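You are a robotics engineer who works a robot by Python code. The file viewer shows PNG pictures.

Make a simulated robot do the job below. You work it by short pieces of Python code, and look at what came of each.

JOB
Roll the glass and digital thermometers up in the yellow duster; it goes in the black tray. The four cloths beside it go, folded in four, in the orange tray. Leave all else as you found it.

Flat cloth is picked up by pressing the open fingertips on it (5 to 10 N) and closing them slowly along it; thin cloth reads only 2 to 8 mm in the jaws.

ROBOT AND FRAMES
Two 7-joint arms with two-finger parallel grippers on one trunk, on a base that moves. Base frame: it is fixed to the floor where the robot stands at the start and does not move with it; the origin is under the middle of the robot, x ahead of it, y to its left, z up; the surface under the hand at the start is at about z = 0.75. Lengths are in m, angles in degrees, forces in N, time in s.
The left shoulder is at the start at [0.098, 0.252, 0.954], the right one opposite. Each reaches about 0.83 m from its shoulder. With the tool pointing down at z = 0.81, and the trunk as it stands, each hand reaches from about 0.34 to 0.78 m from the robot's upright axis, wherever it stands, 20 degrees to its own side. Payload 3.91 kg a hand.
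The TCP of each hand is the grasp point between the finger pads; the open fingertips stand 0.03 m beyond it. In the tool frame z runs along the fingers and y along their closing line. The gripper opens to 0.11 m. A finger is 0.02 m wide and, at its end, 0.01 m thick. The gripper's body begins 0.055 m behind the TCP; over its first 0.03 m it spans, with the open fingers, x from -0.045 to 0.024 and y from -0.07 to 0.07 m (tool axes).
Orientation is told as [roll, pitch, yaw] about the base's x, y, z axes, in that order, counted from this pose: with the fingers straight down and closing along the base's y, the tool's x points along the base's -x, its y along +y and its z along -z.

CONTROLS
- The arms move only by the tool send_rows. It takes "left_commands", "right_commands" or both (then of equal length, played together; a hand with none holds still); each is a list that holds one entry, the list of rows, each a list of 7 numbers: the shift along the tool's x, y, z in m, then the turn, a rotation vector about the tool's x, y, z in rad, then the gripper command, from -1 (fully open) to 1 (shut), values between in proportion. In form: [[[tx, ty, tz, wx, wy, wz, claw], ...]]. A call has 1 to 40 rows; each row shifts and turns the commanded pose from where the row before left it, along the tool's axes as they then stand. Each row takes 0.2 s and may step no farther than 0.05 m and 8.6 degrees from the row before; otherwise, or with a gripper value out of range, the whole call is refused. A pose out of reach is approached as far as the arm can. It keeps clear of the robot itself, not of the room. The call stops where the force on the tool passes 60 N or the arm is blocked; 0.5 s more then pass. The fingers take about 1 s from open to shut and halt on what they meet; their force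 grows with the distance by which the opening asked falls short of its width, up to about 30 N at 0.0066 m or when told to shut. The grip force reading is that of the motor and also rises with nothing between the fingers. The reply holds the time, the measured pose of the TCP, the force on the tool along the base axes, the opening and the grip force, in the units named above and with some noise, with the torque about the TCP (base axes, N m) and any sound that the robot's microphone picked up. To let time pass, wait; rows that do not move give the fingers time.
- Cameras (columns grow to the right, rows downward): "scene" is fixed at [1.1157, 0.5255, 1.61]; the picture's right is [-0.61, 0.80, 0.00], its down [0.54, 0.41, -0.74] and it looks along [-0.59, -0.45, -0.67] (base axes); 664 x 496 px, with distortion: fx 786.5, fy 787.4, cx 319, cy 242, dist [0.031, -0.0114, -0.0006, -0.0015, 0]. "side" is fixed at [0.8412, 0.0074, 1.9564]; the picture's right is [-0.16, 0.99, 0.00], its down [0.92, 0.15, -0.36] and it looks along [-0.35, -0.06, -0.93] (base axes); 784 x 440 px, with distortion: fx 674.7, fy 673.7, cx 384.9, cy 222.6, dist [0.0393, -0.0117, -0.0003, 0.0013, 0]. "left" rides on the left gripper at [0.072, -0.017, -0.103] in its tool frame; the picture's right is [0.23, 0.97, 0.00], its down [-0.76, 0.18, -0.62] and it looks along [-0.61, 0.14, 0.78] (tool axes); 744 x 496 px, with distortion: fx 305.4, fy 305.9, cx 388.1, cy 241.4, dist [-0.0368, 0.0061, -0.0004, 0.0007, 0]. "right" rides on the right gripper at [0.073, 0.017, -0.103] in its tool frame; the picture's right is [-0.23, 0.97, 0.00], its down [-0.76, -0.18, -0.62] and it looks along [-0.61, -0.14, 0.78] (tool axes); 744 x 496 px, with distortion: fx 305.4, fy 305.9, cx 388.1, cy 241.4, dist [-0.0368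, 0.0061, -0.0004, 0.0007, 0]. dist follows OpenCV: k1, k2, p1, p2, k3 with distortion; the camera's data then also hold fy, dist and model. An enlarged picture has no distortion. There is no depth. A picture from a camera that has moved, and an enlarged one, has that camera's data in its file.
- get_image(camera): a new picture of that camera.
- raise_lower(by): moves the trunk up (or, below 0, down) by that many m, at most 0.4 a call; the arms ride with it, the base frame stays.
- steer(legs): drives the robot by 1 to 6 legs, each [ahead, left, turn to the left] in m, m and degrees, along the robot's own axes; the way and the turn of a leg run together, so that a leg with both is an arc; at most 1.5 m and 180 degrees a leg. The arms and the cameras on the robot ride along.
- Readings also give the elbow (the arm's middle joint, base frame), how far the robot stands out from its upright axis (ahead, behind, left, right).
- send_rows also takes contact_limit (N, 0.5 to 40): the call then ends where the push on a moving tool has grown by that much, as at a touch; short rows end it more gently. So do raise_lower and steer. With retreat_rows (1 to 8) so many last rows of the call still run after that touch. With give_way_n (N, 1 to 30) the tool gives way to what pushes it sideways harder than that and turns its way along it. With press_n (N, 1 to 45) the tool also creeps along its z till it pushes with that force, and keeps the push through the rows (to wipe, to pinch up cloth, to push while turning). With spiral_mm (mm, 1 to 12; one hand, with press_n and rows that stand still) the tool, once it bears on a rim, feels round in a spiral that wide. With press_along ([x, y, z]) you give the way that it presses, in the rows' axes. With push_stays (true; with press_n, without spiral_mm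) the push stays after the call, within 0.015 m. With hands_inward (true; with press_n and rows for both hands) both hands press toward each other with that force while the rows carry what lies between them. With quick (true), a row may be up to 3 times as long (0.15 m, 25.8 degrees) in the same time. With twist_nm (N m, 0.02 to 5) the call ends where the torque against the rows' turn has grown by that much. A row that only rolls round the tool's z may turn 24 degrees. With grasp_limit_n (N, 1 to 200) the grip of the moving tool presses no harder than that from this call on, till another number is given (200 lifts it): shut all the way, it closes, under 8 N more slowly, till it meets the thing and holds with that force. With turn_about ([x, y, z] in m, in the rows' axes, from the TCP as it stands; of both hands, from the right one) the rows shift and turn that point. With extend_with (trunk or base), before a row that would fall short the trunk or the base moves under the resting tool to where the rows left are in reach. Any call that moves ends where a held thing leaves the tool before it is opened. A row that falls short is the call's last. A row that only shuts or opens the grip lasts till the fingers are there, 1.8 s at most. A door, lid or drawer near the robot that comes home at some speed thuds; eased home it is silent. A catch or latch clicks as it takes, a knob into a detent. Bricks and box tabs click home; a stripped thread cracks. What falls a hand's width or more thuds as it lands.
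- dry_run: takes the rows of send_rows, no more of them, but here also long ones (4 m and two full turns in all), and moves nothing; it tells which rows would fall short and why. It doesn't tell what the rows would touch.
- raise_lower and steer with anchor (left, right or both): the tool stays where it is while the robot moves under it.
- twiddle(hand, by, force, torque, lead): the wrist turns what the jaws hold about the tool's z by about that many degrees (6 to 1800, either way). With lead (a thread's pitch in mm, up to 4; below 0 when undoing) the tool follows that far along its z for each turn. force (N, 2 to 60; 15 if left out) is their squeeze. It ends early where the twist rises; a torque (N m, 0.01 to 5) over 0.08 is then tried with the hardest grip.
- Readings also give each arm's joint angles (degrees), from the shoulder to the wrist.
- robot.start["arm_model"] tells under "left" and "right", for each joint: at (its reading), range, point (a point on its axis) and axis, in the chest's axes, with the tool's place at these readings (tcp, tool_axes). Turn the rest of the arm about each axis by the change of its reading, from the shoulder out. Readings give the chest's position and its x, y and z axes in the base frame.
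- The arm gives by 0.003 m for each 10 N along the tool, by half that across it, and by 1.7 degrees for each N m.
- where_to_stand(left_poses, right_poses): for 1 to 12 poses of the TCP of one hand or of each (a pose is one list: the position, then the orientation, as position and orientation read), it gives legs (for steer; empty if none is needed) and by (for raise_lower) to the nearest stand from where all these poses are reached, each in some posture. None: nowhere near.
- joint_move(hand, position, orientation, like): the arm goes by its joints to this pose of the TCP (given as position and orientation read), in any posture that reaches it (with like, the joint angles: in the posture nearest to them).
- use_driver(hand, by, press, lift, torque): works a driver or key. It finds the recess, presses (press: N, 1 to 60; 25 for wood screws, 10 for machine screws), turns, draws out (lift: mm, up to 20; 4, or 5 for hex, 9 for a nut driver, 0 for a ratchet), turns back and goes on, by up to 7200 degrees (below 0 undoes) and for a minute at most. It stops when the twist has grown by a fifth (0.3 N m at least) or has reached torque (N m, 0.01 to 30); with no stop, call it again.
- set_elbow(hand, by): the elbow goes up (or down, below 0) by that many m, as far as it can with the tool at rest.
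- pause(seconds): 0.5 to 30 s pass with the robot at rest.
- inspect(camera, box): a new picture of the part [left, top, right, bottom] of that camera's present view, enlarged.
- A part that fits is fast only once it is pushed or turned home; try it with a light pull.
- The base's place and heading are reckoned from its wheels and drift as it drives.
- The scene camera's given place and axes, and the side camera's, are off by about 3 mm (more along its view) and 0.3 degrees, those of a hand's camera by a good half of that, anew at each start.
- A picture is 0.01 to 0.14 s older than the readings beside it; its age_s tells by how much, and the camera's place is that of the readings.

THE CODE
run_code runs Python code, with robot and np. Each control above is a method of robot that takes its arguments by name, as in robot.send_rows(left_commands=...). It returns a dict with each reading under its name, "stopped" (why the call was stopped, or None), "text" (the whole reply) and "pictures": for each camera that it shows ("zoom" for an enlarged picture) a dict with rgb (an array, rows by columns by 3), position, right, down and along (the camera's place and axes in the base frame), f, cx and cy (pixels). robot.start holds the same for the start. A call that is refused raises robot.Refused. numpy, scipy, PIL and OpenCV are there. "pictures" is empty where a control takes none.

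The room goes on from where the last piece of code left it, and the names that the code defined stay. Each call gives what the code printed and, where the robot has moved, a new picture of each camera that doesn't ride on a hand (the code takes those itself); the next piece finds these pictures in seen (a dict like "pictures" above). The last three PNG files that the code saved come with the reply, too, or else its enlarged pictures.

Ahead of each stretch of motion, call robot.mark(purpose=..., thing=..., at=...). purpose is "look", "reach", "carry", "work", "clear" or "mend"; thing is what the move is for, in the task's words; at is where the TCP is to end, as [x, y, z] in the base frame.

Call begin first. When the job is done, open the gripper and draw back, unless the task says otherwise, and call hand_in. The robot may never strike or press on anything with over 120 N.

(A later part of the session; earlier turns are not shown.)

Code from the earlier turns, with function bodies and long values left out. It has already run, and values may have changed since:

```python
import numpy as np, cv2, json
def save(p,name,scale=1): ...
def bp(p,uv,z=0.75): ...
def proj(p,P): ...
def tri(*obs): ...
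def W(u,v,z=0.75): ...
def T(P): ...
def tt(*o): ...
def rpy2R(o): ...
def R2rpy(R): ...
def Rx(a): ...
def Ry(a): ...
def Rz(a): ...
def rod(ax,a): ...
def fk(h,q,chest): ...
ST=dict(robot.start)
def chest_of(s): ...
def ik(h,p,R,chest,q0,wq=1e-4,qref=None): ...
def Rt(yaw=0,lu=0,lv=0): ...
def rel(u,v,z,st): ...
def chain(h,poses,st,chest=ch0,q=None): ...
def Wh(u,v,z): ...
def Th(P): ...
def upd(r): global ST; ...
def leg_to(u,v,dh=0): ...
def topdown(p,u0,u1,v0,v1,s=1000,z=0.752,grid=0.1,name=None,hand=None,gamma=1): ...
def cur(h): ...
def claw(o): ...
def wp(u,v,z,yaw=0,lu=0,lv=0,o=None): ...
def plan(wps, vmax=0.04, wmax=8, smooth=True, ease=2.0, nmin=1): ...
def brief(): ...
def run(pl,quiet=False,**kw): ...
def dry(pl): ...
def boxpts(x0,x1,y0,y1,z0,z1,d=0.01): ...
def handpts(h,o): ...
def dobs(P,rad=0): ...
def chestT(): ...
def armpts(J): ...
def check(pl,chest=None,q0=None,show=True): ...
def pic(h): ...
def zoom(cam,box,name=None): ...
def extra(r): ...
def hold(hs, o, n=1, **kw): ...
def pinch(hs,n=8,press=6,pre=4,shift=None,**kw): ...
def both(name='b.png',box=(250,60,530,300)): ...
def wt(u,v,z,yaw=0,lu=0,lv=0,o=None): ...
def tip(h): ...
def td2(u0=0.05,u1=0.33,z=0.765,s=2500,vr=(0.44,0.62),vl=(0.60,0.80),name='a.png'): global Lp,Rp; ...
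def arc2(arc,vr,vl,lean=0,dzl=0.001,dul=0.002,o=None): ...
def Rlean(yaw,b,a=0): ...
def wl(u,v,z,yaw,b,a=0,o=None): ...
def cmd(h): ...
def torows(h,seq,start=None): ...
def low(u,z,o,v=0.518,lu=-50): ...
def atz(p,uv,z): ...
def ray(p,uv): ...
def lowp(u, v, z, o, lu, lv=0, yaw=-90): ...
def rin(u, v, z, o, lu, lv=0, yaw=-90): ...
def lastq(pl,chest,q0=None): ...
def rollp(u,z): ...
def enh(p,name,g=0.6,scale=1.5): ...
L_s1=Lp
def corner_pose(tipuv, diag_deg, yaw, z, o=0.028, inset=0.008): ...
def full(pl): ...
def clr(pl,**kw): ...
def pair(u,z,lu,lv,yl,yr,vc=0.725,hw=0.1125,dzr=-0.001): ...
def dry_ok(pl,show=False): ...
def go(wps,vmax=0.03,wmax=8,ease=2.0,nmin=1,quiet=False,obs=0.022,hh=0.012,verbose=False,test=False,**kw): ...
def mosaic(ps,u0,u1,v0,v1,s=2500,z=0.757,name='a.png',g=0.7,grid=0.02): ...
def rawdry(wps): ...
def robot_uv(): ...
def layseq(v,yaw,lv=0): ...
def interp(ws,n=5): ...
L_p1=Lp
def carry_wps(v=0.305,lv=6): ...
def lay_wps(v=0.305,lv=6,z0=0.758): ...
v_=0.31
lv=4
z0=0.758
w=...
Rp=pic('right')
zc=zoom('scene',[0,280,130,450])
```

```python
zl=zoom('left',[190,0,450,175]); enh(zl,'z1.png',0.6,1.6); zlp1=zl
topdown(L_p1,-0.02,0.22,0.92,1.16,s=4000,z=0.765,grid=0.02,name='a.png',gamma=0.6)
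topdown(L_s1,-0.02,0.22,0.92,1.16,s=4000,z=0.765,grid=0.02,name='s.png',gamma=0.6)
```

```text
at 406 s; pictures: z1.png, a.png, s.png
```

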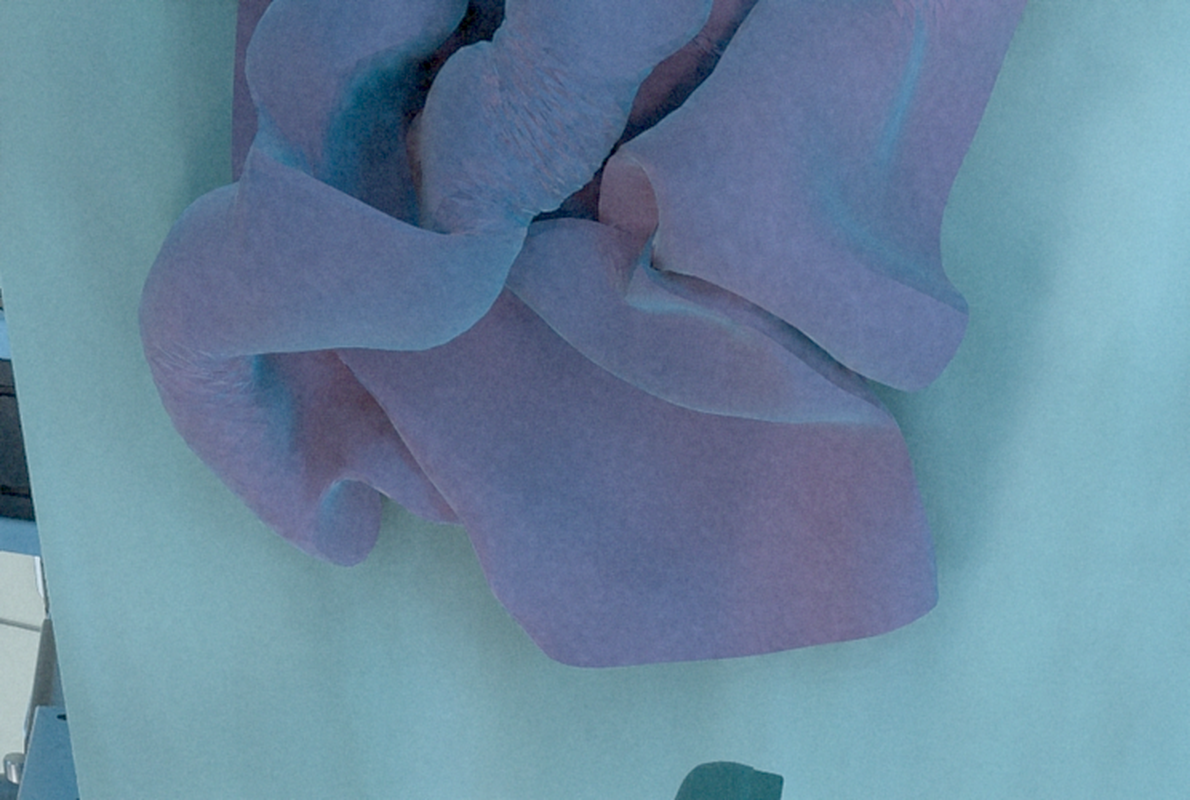

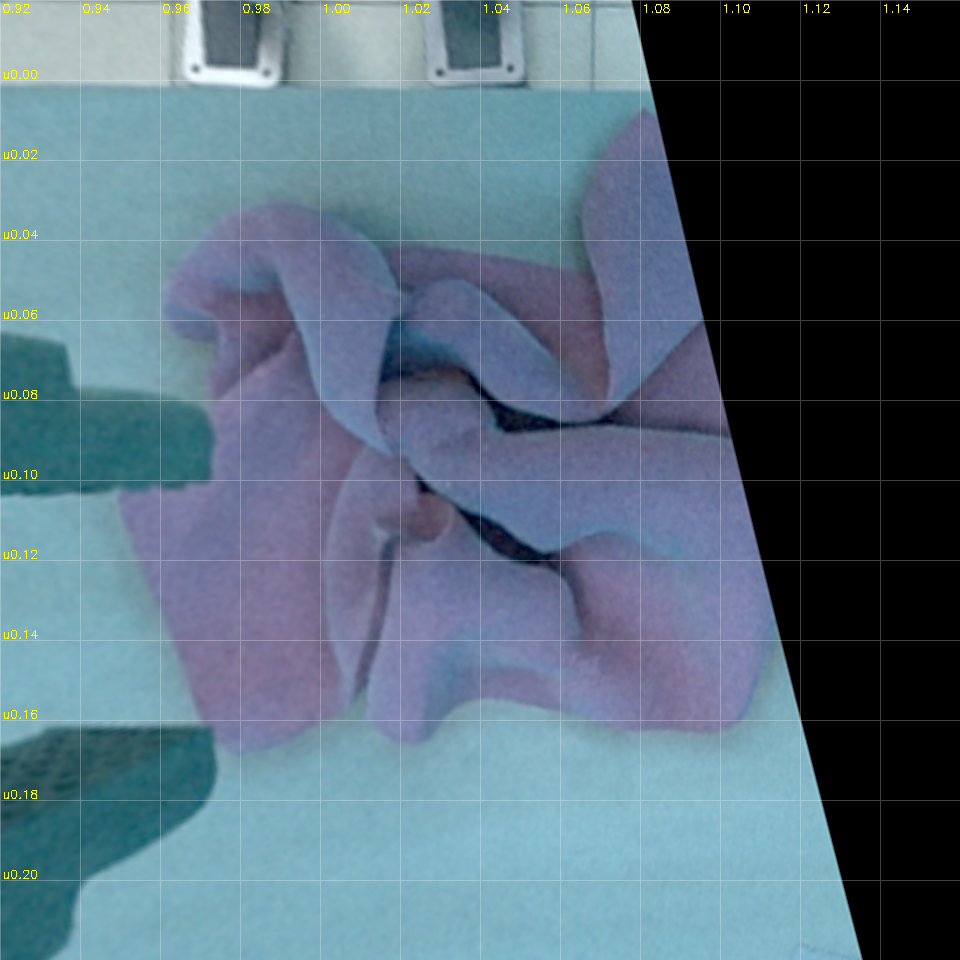

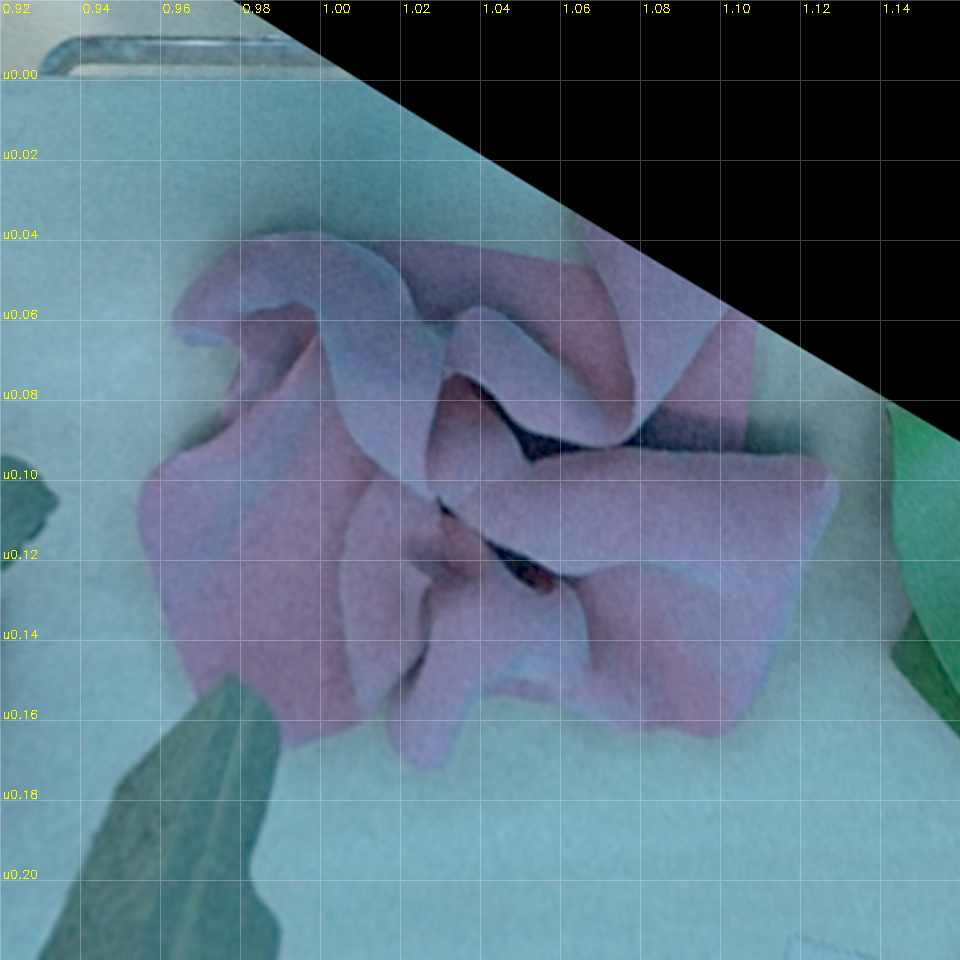

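```python
robot.mark(purpose='reach',thing='pink cloth',at=list(map(float,Wh(0.05,1.10,0.80))))
r=robot.steer(legs=[leg_to(-0.365,0.76)]); upd(r); print(r['stopped'],robot_uv())
wL=[wt(0.085,1.06,0.885,-90,0,0,0.028),wt(0.055,1.115,0.86,-90,0,0,0.028)]
wR=[wt(0.28,0.46,0.92,-105,-15,0,0.028),wt(0.20,0.56,0.93,-120,-5,0,0.028)]
r=go({'left':wL,'right':wR},vmax=0.03)
Lp=pic('left'); L_p2=Lp; enh(Lp,'l.png',0.65,1.5)
topdown(Lp,-0.02,0.22,0.96,1.2,s=4000,z=0.76,grid=0.02,name='a.png',gamma=0.6)
```

```text
None [-0.3649  0.7625]
rows 10 t 410.0
L uvz [0.0553 1.1146 0.89  ] rpy [ -0.2  -0.2 -90.2] F [0.4, 0.5, 0.5] open 0.0286 grip 0.1 q [ 138   74  -78  122  105 -107  -39] elb [-0.15  1.32  0.99]
R uvz [0.1972 0.5603 0.9598] rpy [   4.3    2.6 -119.9] F [-0.8, 0.1, 0.0] open 0.0277 grip 0.0 q [145  37 -82  91 -79 105  -4] elb [0.   0.33 1.05]
at 410 s; pictures: scene, side, l.png, a.png
```

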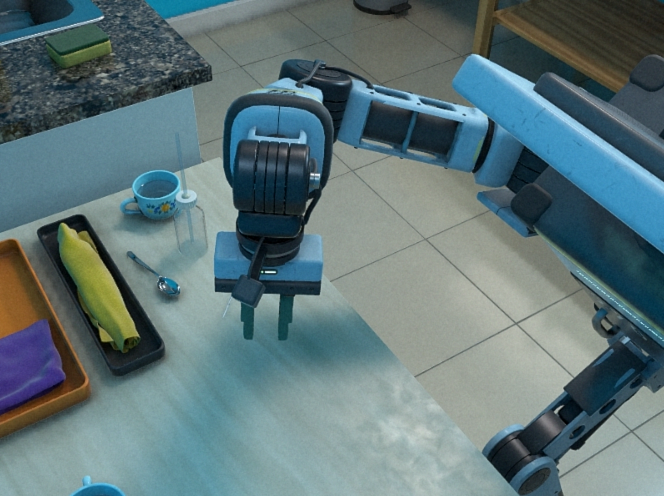

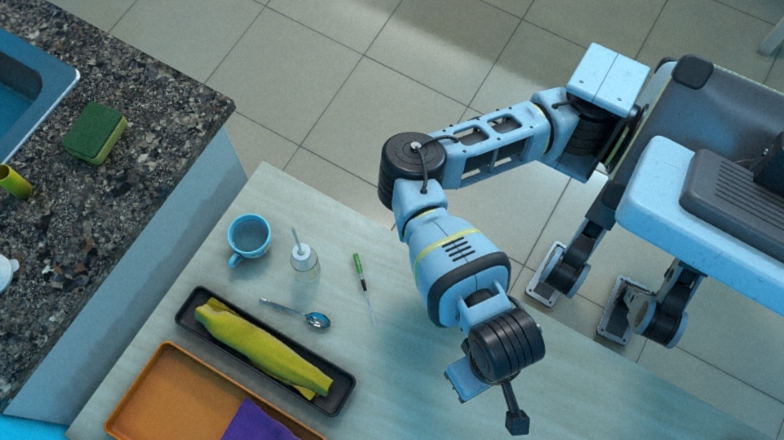

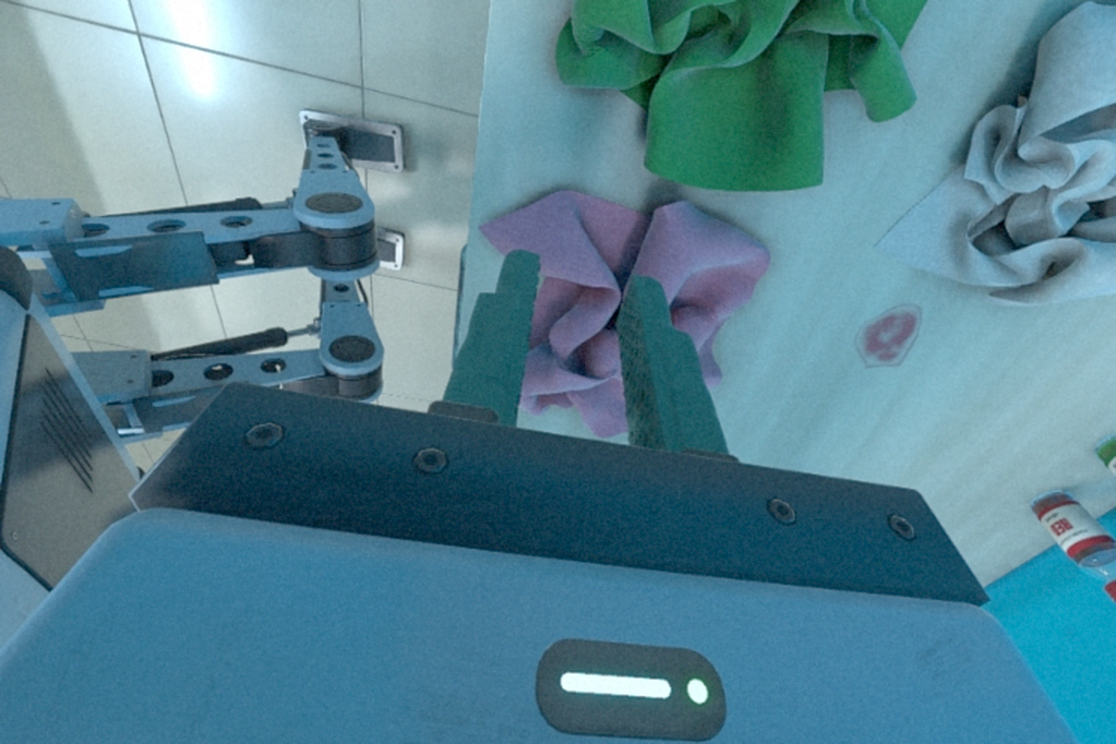

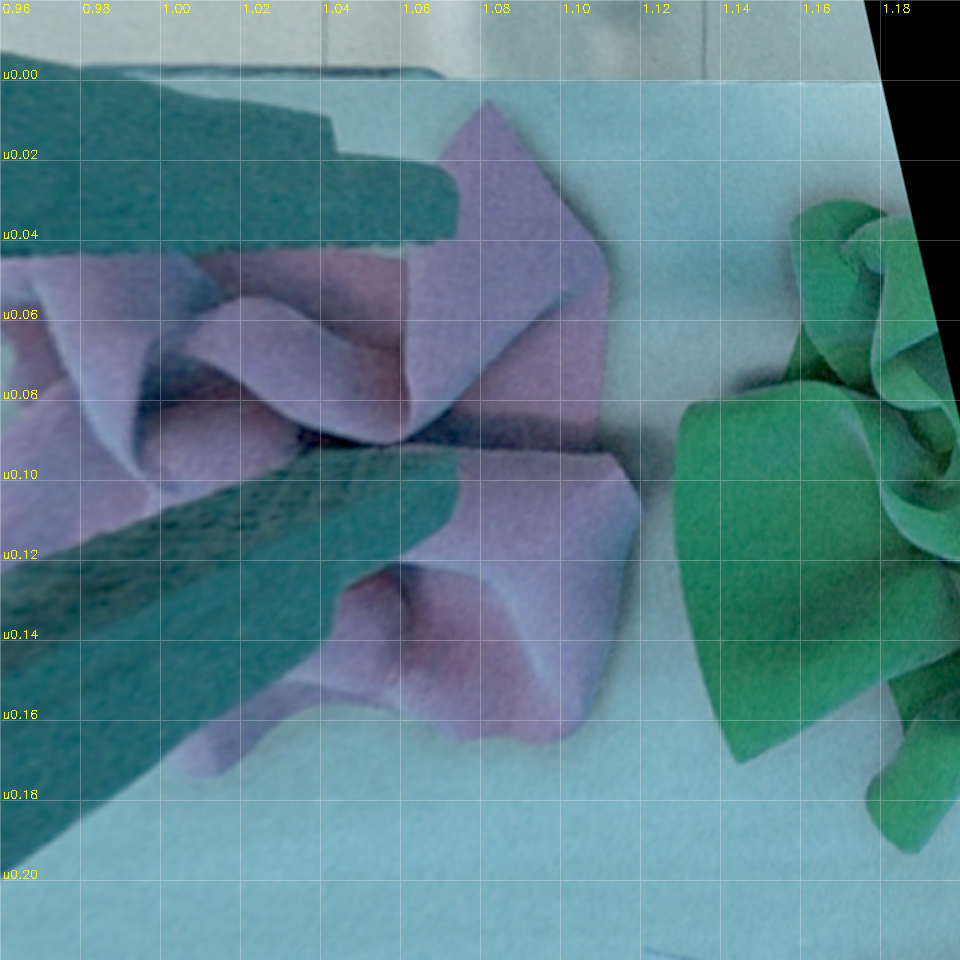

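```python
zl=zoom('left',[305,105,455,225]); enh(zl,'z1.png',0.6,1.5); zlp2=zl
zg=zoom('left',[350,0,630,140]); enh(zg,'z2.png',0.6,1.5)
zw=zoom('left',[560,0,744,215]); enh(zw,'z3.png',0.7,1.5)
```

```text
at 410 s; pictures: z1.png, z2.png, z3.png
```

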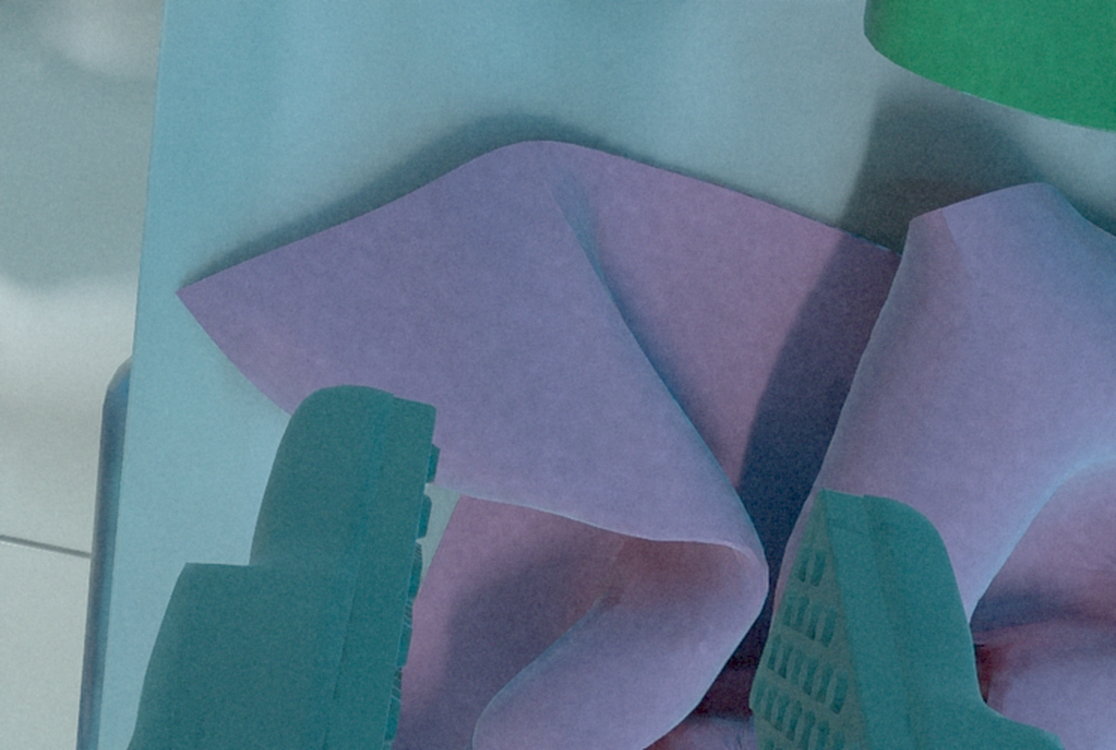

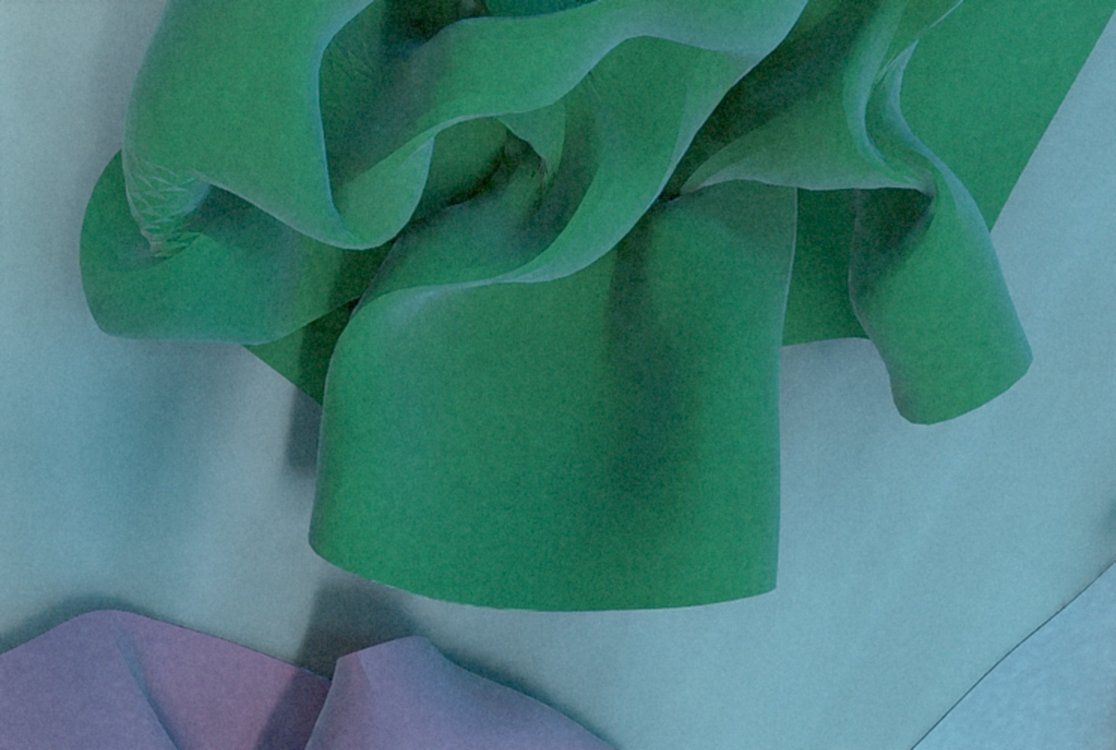

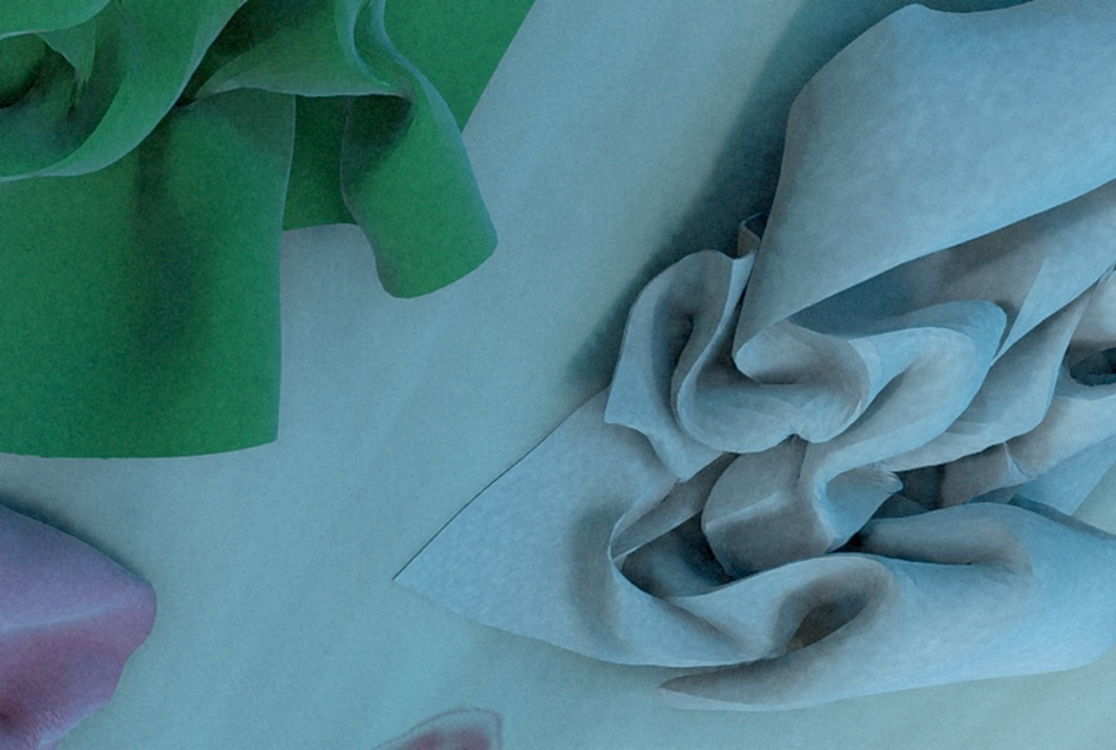

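```python
X,e=tri((zlp2,(177/1.5,292/1.5)),(L_p1,(338/1.3,8/1.3))); print(np.round(Th(X),4),e)
print(np.round(Th(bp(zlp2,(177/1.5,292/1.5),0.758)),4))
cp=lambda z: corner_pose((0.0045,1.082),0,-90,z,o=0.028,inset=0.006)
r=go({'left':[wt(0.03,1.088,0.81,-90,0,0,0.028),cp(0.775),cp(0.7595)]},vmax=0.018,quiet=True)
zl=zoom('left',[280,100,520,280]); enh(zl,'l.png',0.6,1.0)
```

```text
[0.0043 1.079  0.7532] [0.0002, 0.0002]
[0.0048 1.0811 0.758 ]
at 413 s; pictures: scene, side, l.png
```

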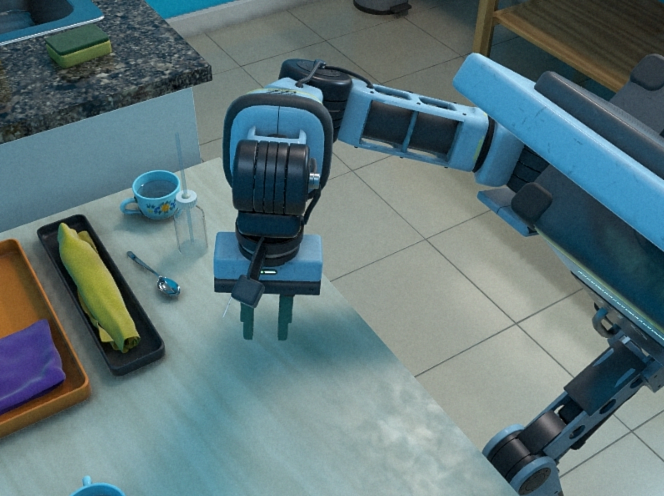

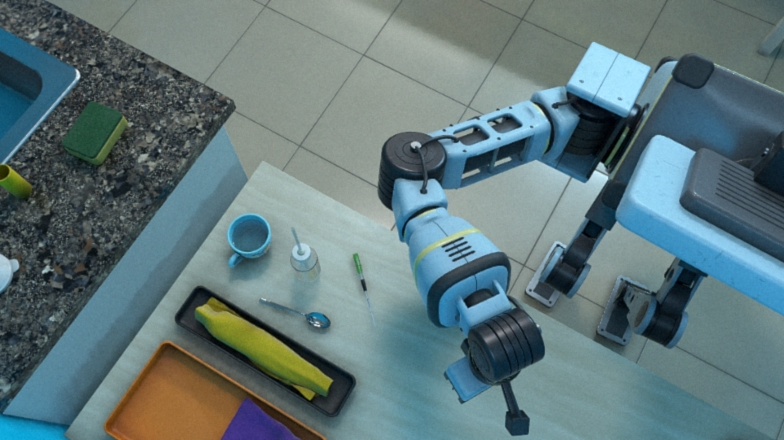

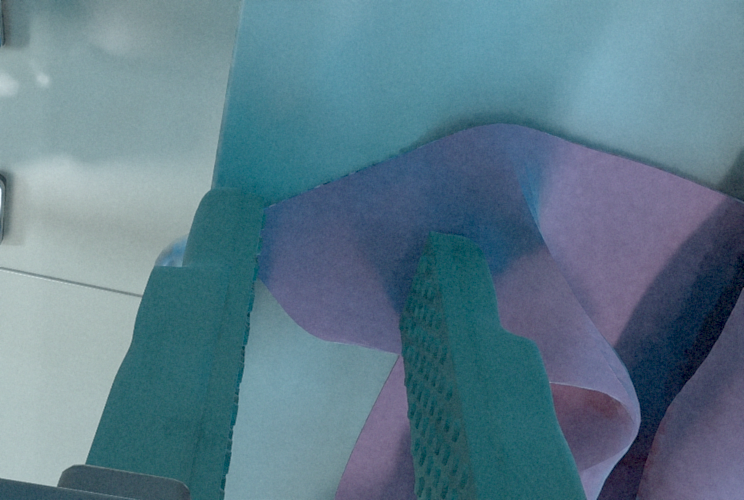

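```python
r=pinch(['left'],n=7,press=8,pre=2)
assert ST['left_opening']>0.001
robot.mark(purpose='work',thing='pink cloth',at=list(map(float,Wh(0.14,0.79,1.13))))
wL=[wt(0.032,1.075,0.83,-92,0,0,0),wt(0.09,0.97,0.99,-108,-4,12,0),wt(0.15,0.83,1.095,-125,-8,25,0),wt(0.155,0.78,1.105,-135,-8,28,0)]
wR=[wt(0.19,0.56,0.935,-140,-4,-4,0.03),wt(0.17,0.555,0.94,-185,0,-18,0.034),wt(0.155,0.555,0.94,-235,0,-32,0.038),wt(0.15,0.56,0.93,-265,0,-42,0.04)]
pl=go({'left':wL,'right':wR},vmax=0.03,wmax=8,test=True)
```

```text
L uvz [0.0255 1.0822 0.7865] rpy [  0.5   0.3 -89.6] F [1.6, 0.1, 7.7] open 0.0014 grip 30.1 q [127  76 -85 135  92 -93 -30] elb [-0.16  1.33  0.96]
R uvz [0.1972 0.5599 0.9598] rpy [   4.3    2.7 -119.8] F [-1.0, 0.3, 0.0] open 0.0277 grip 0.0 q [145  37 -82  91 -80 105  -4] elb [-0.    0.33  1.05]
left hand {} arm {} zmin 0.764 ikerr 0.0000 qmin [ 127.   20.  -84.   77.   93. -106.  -66.] qmax [153.  76. -64. 135. 117. -94. -31.]
right hand {} arm {} zmin 0.922 ikerr 0.0000 qmin [143.  38. -86.  91. -79.  76.  -2.] qmax [146.  61. -81. 102. -49. 105. 128.]
hand-hand 0.246

dry 22 every row is in reach
at 417 s; pictures: scene, side
```

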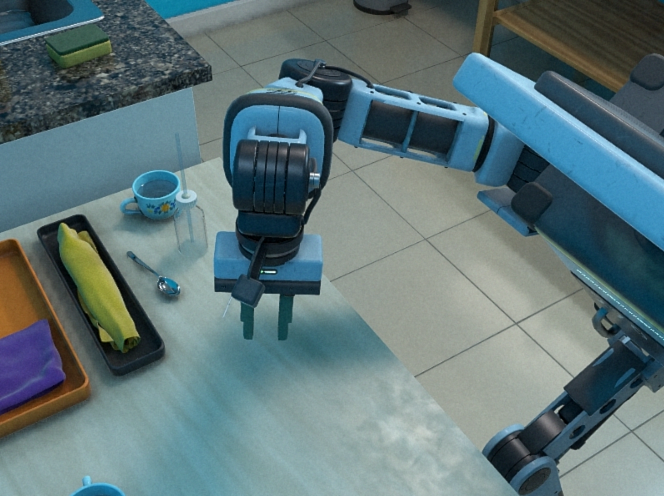

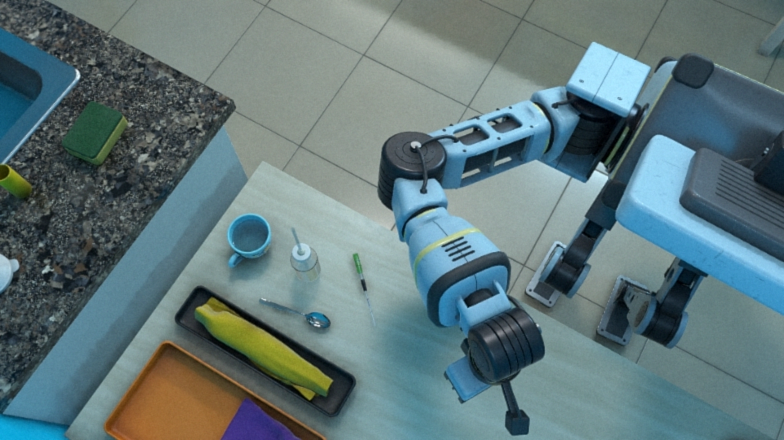

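```python
r=run(pl)
r=robot.pause(seconds=0.5); upd(r)
Lp=pic('left'); Rp=pic('right')
enh(Lp,'l.png',0.7,1.3); enh(Rp,'r.png',0.7,1.5)
zc=zoom('scene',[330,270,560,496]); enh(zc,'z1.png',0.65,1.4)
```

```text
rows 22 t 421.7
L uvz [0.1518 0.7947 1.1296] rpy [  26.1  -13.9 -140.6] F [1.6, 0.3, 0.7] open 0.0014 grip 30.1 q [152  20 -63  77 112 -98 -66] elb [0.02 1.1  1.1 ]
R uvz [0.1502 0.5392 0.9513] rpy [ -4.1 -42.   96.4] F [-1.0, 0.3, -0.1] open 0.0395 grip 0.0 q [141  61 -84 102 -50  76 128] elb [-0.09  0.23  1.  ]
at 424 s; pictures: scene, side, l.png, r.png, z1.png
```

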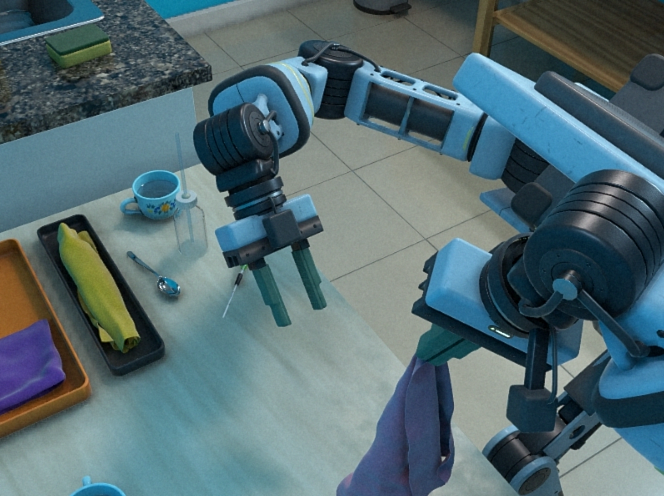

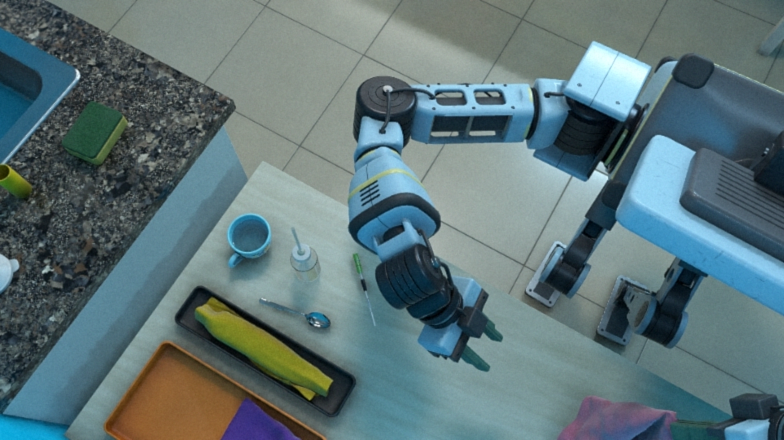

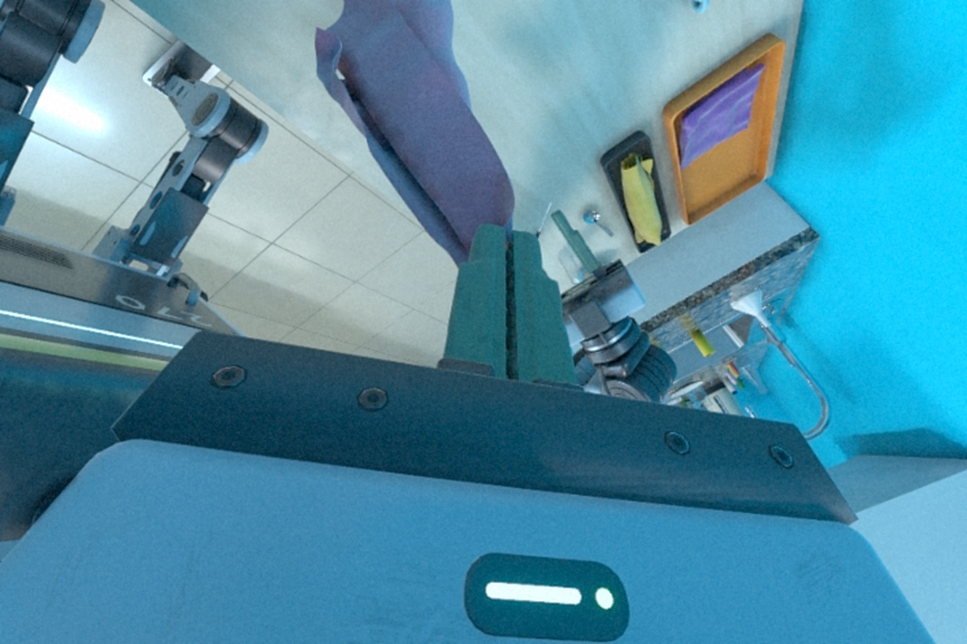

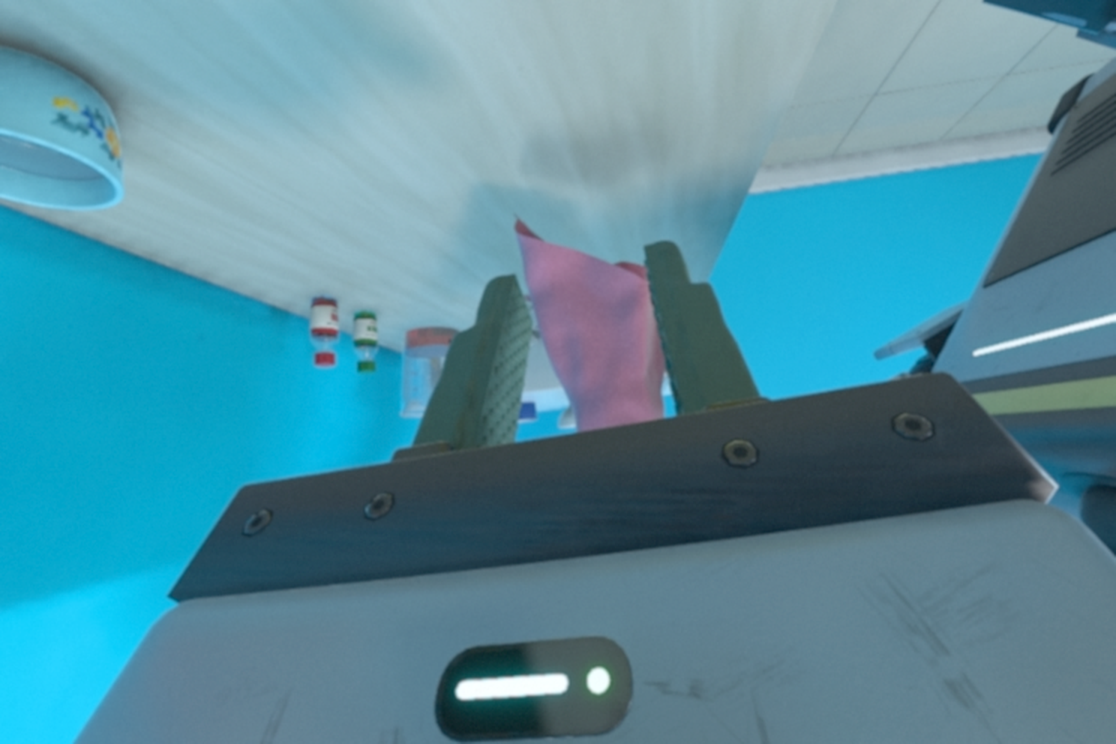

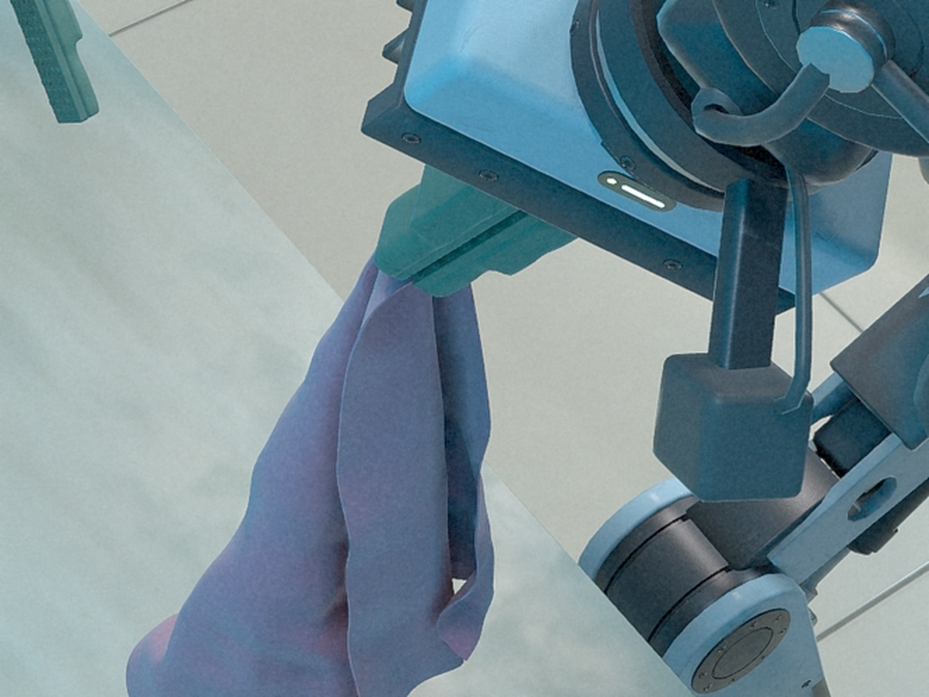

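```python
zl=zoom('left',[200,0,440,220]); enh(zl,'z1.png',0.65,1.5)
zs=zoom('side',[545,375,705,440]); enh(zs,'z2.png',0.65,1.4)
zr=zoom('right',[320,130,470,295]); enh(zr,'z3.png',0.65,1.4)
```

```text
at 427 s; pictures: z1.png, z2.png, z3.png
```

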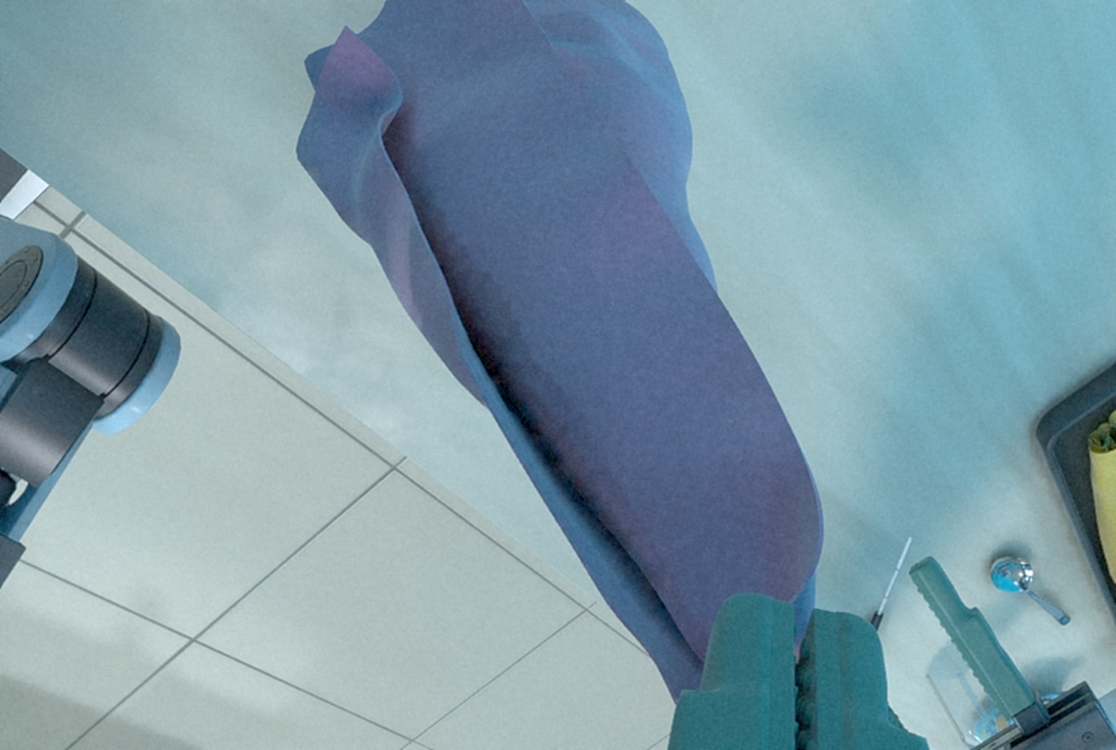

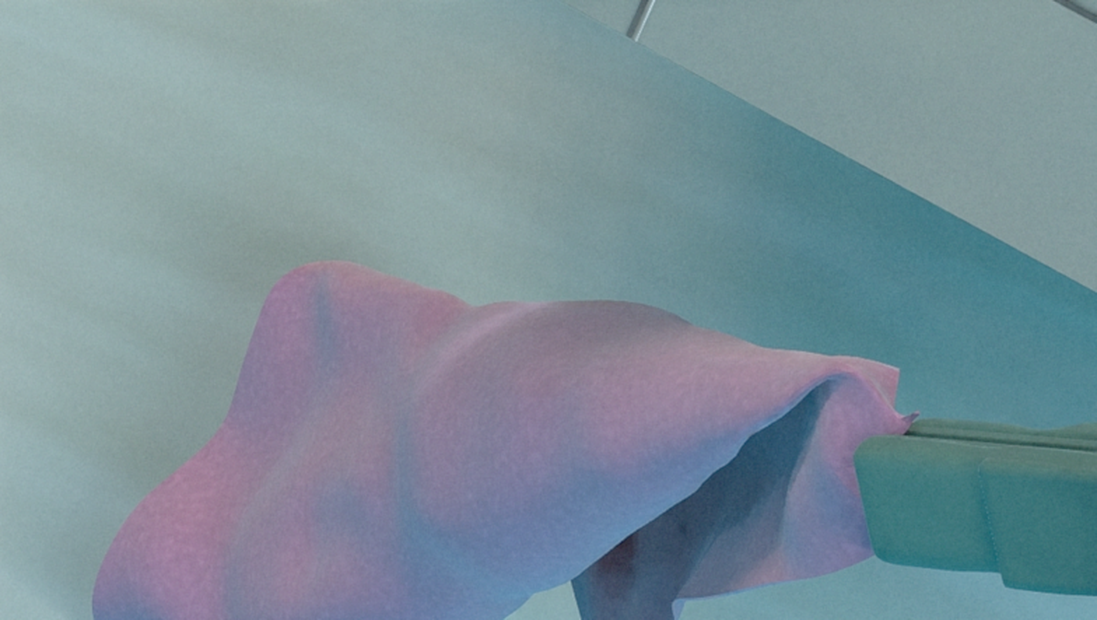

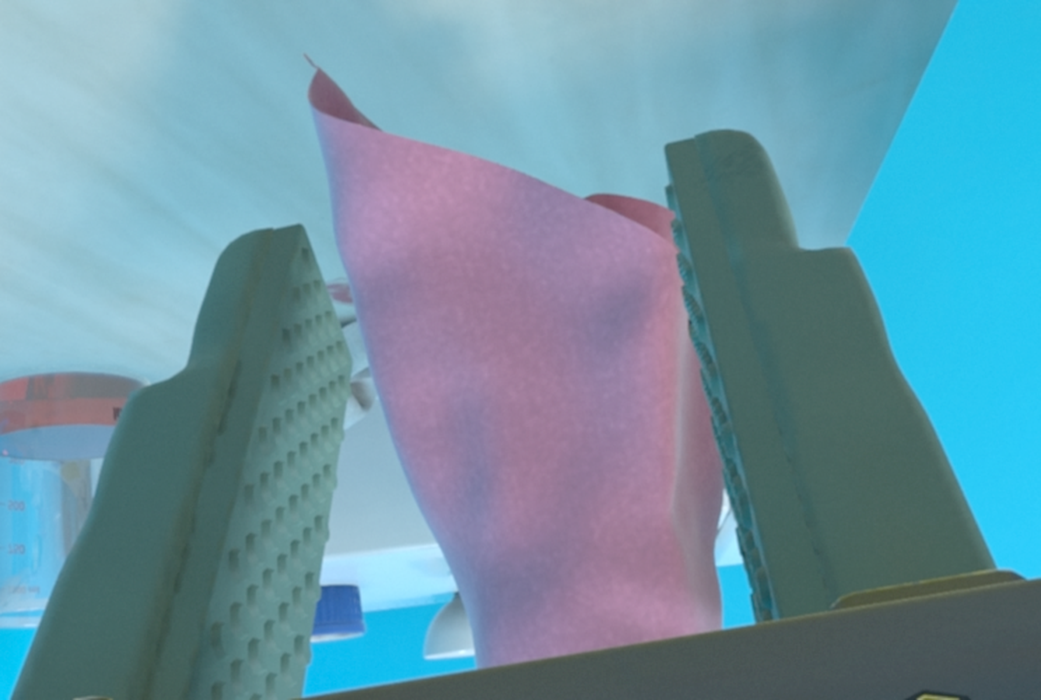

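```python
zc=zoom('scene',[410,420,500,496]); enh(zc,'z1.png',0.6,1.4)
zl2=zoom('left',[225,0,305,90]); enh(zl2,'z2.png',0.6,1.3)
X,e=tri((zl,(345/1.5,28/1.5)),(zs,(899/1.4,368/1.4))); print(np.round(Th(X),4),e)
print(proj(zc,X)*1.4)
```

```text
[0.1247 0.8205 0.9624] [0.0186, 0.0186]
[[638.1366 350.6568]]
at 427 s; pictures: z1.png, z2.png
```

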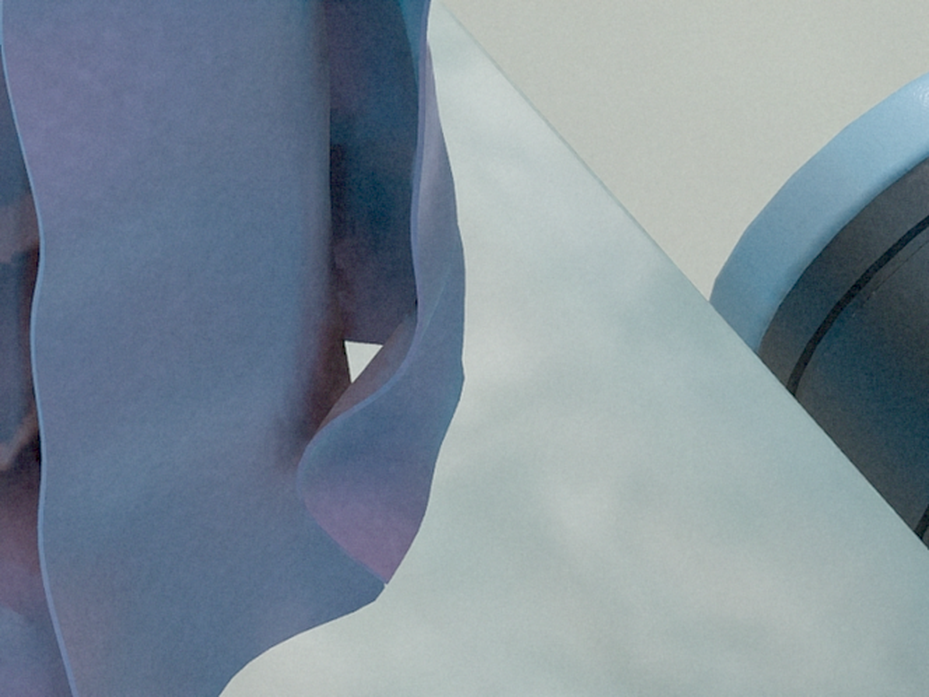

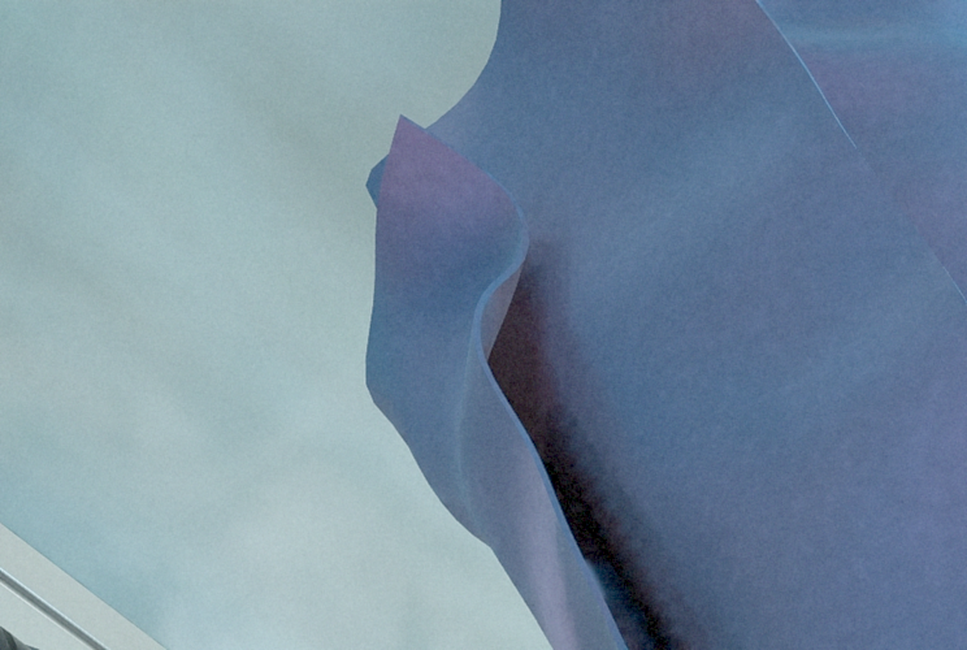

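```python
X,e=tri((zl2,(402/1.3,116/1.3)),(zc,(387/1.4,583/1.4))); print('tip',np.round(Th(X),4),e)
def curve3d(p1,pts1,p2,poly2):
    # for each pixel in p1 find best match on polyline in p2
    poly2=np.array(poly2,float); dense=np.concatenate([np.linspace(a,b,30) for a,b in zip(poly2[:-1],poly2[1:])])
    D2=ray(p2,dense); D2/=np.linalg.norm(D2,axis=1)[:,None]; o2=np.array(p2['position']); o1=np.array(p1['position'])
    out=[]
    for uv in pts1:
        d1=ray(p1,uv)[0]; n=np.cross(d1,D2); dist=np.abs(n@(o2-o1))/np.linalg.norm(n,axis=1)
        k=np.argmin(dist); X,e=tri((p1,uv),(p2,dense[k])); out.append(np.round(Th(X),4)); print(np.round(Th(X),4),e,np.round(dense[k]))
    return out
print('edge to A')
_=curve3d(zl2,np.array([(500,187),(528,240),(482,310),(490,365),(545,470),(600,600)])/1.3,zc,np.array([(387,583),(330,535),(298,480),(330,425),(390,375),(417,320),(412,200),(425,50)])/1.4)
print('bottom edge')
_=curve3d(zl2,np.array([(380,180),(373,280),(367,380)])/1.3,zc,np.array([(387,583),(425,520),(440,440),(464,385),(464,260)])/1.4)
```

```text
tip [0.1216 0.793  0.8743] [0.0011, 0.0011]
edge to A
[0.1254 0.7836 0.8797] [0.0, 0.0] [229. 370.]
[0.1247 0.7799 0.8861] [0.0, 0.0] [222. 328.]
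[0.1057 0.7631 0.8475] [0.0, 0.0] [224. 324.]
[0.1158 0.7833 0.9109] [0.0, 0.0] [297. 230.]
[0.1162 0.7797 0.9304] [0.0, 0.0] [294. 143.]
[0.1161 0.7774 0.9547] [0.0001, 0.0001] [303.  39.]
bottom edge
[0.1074 0.7803 0.844 ] [0.0007, 0.0007] [276. 416.]
[0.0971 0.7744 0.8459] [0.0, 0.0] [307. 356.]
[0.0841 0.764  0.8392] [0.0, 0.0] [323. 294.]
at 427 s; pictures: none, as the robot has not moved
```

```python
wL=[wt(0.115,0.765,1.095,-133,-3,28,0),wt(0.135,0.768,1.06,-130,-4,25,0),wt(0.21,0.785,0.985,-125,-8,18,0),wt(0.325,0.815,0.885,-120,-12,10,0)]
wR=[wt(0.15,0.56,0.93,-260,0,-35,0.036),wt(0.15,0.565,0.925,-255,0,-27,0.034),wt(0.155,0.59,0.91,-248,0,-15,0.03),wt(0.16,0.65,0.885,-240,0,-4,0.028)]
r=go({'left':wL,'right':wR},vmax=0.022,wmax=7)
Lp=pic('left'); Rp=pic('right')
enh(Lp,'l.png',0.7,1.3); enh(Rp,'r.png',0.7,1.5)
```

```text
rows 18 t 431.5
L uvz [0.3191 0.822  0.9145] rpy [  15.1   -2.3 -121.6] F [1.3, 0.3, 0.2] open 0.0014 grip 29.4 q [138  12 -82  58  91 -89 -74] elb [0.06 1.05 1.02]
R uvz [0.1598 0.6483 0.9152] rpy [ -1.8  -3.  120. ] F [-1.1, 0.3, -0.1] open 0.0286 grip 0.1 q [149  30 -94  97 -70  92 127] elb [0.01 0.37 1.07]
at 432 s; pictures: scene, side, l.png, r.png
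```

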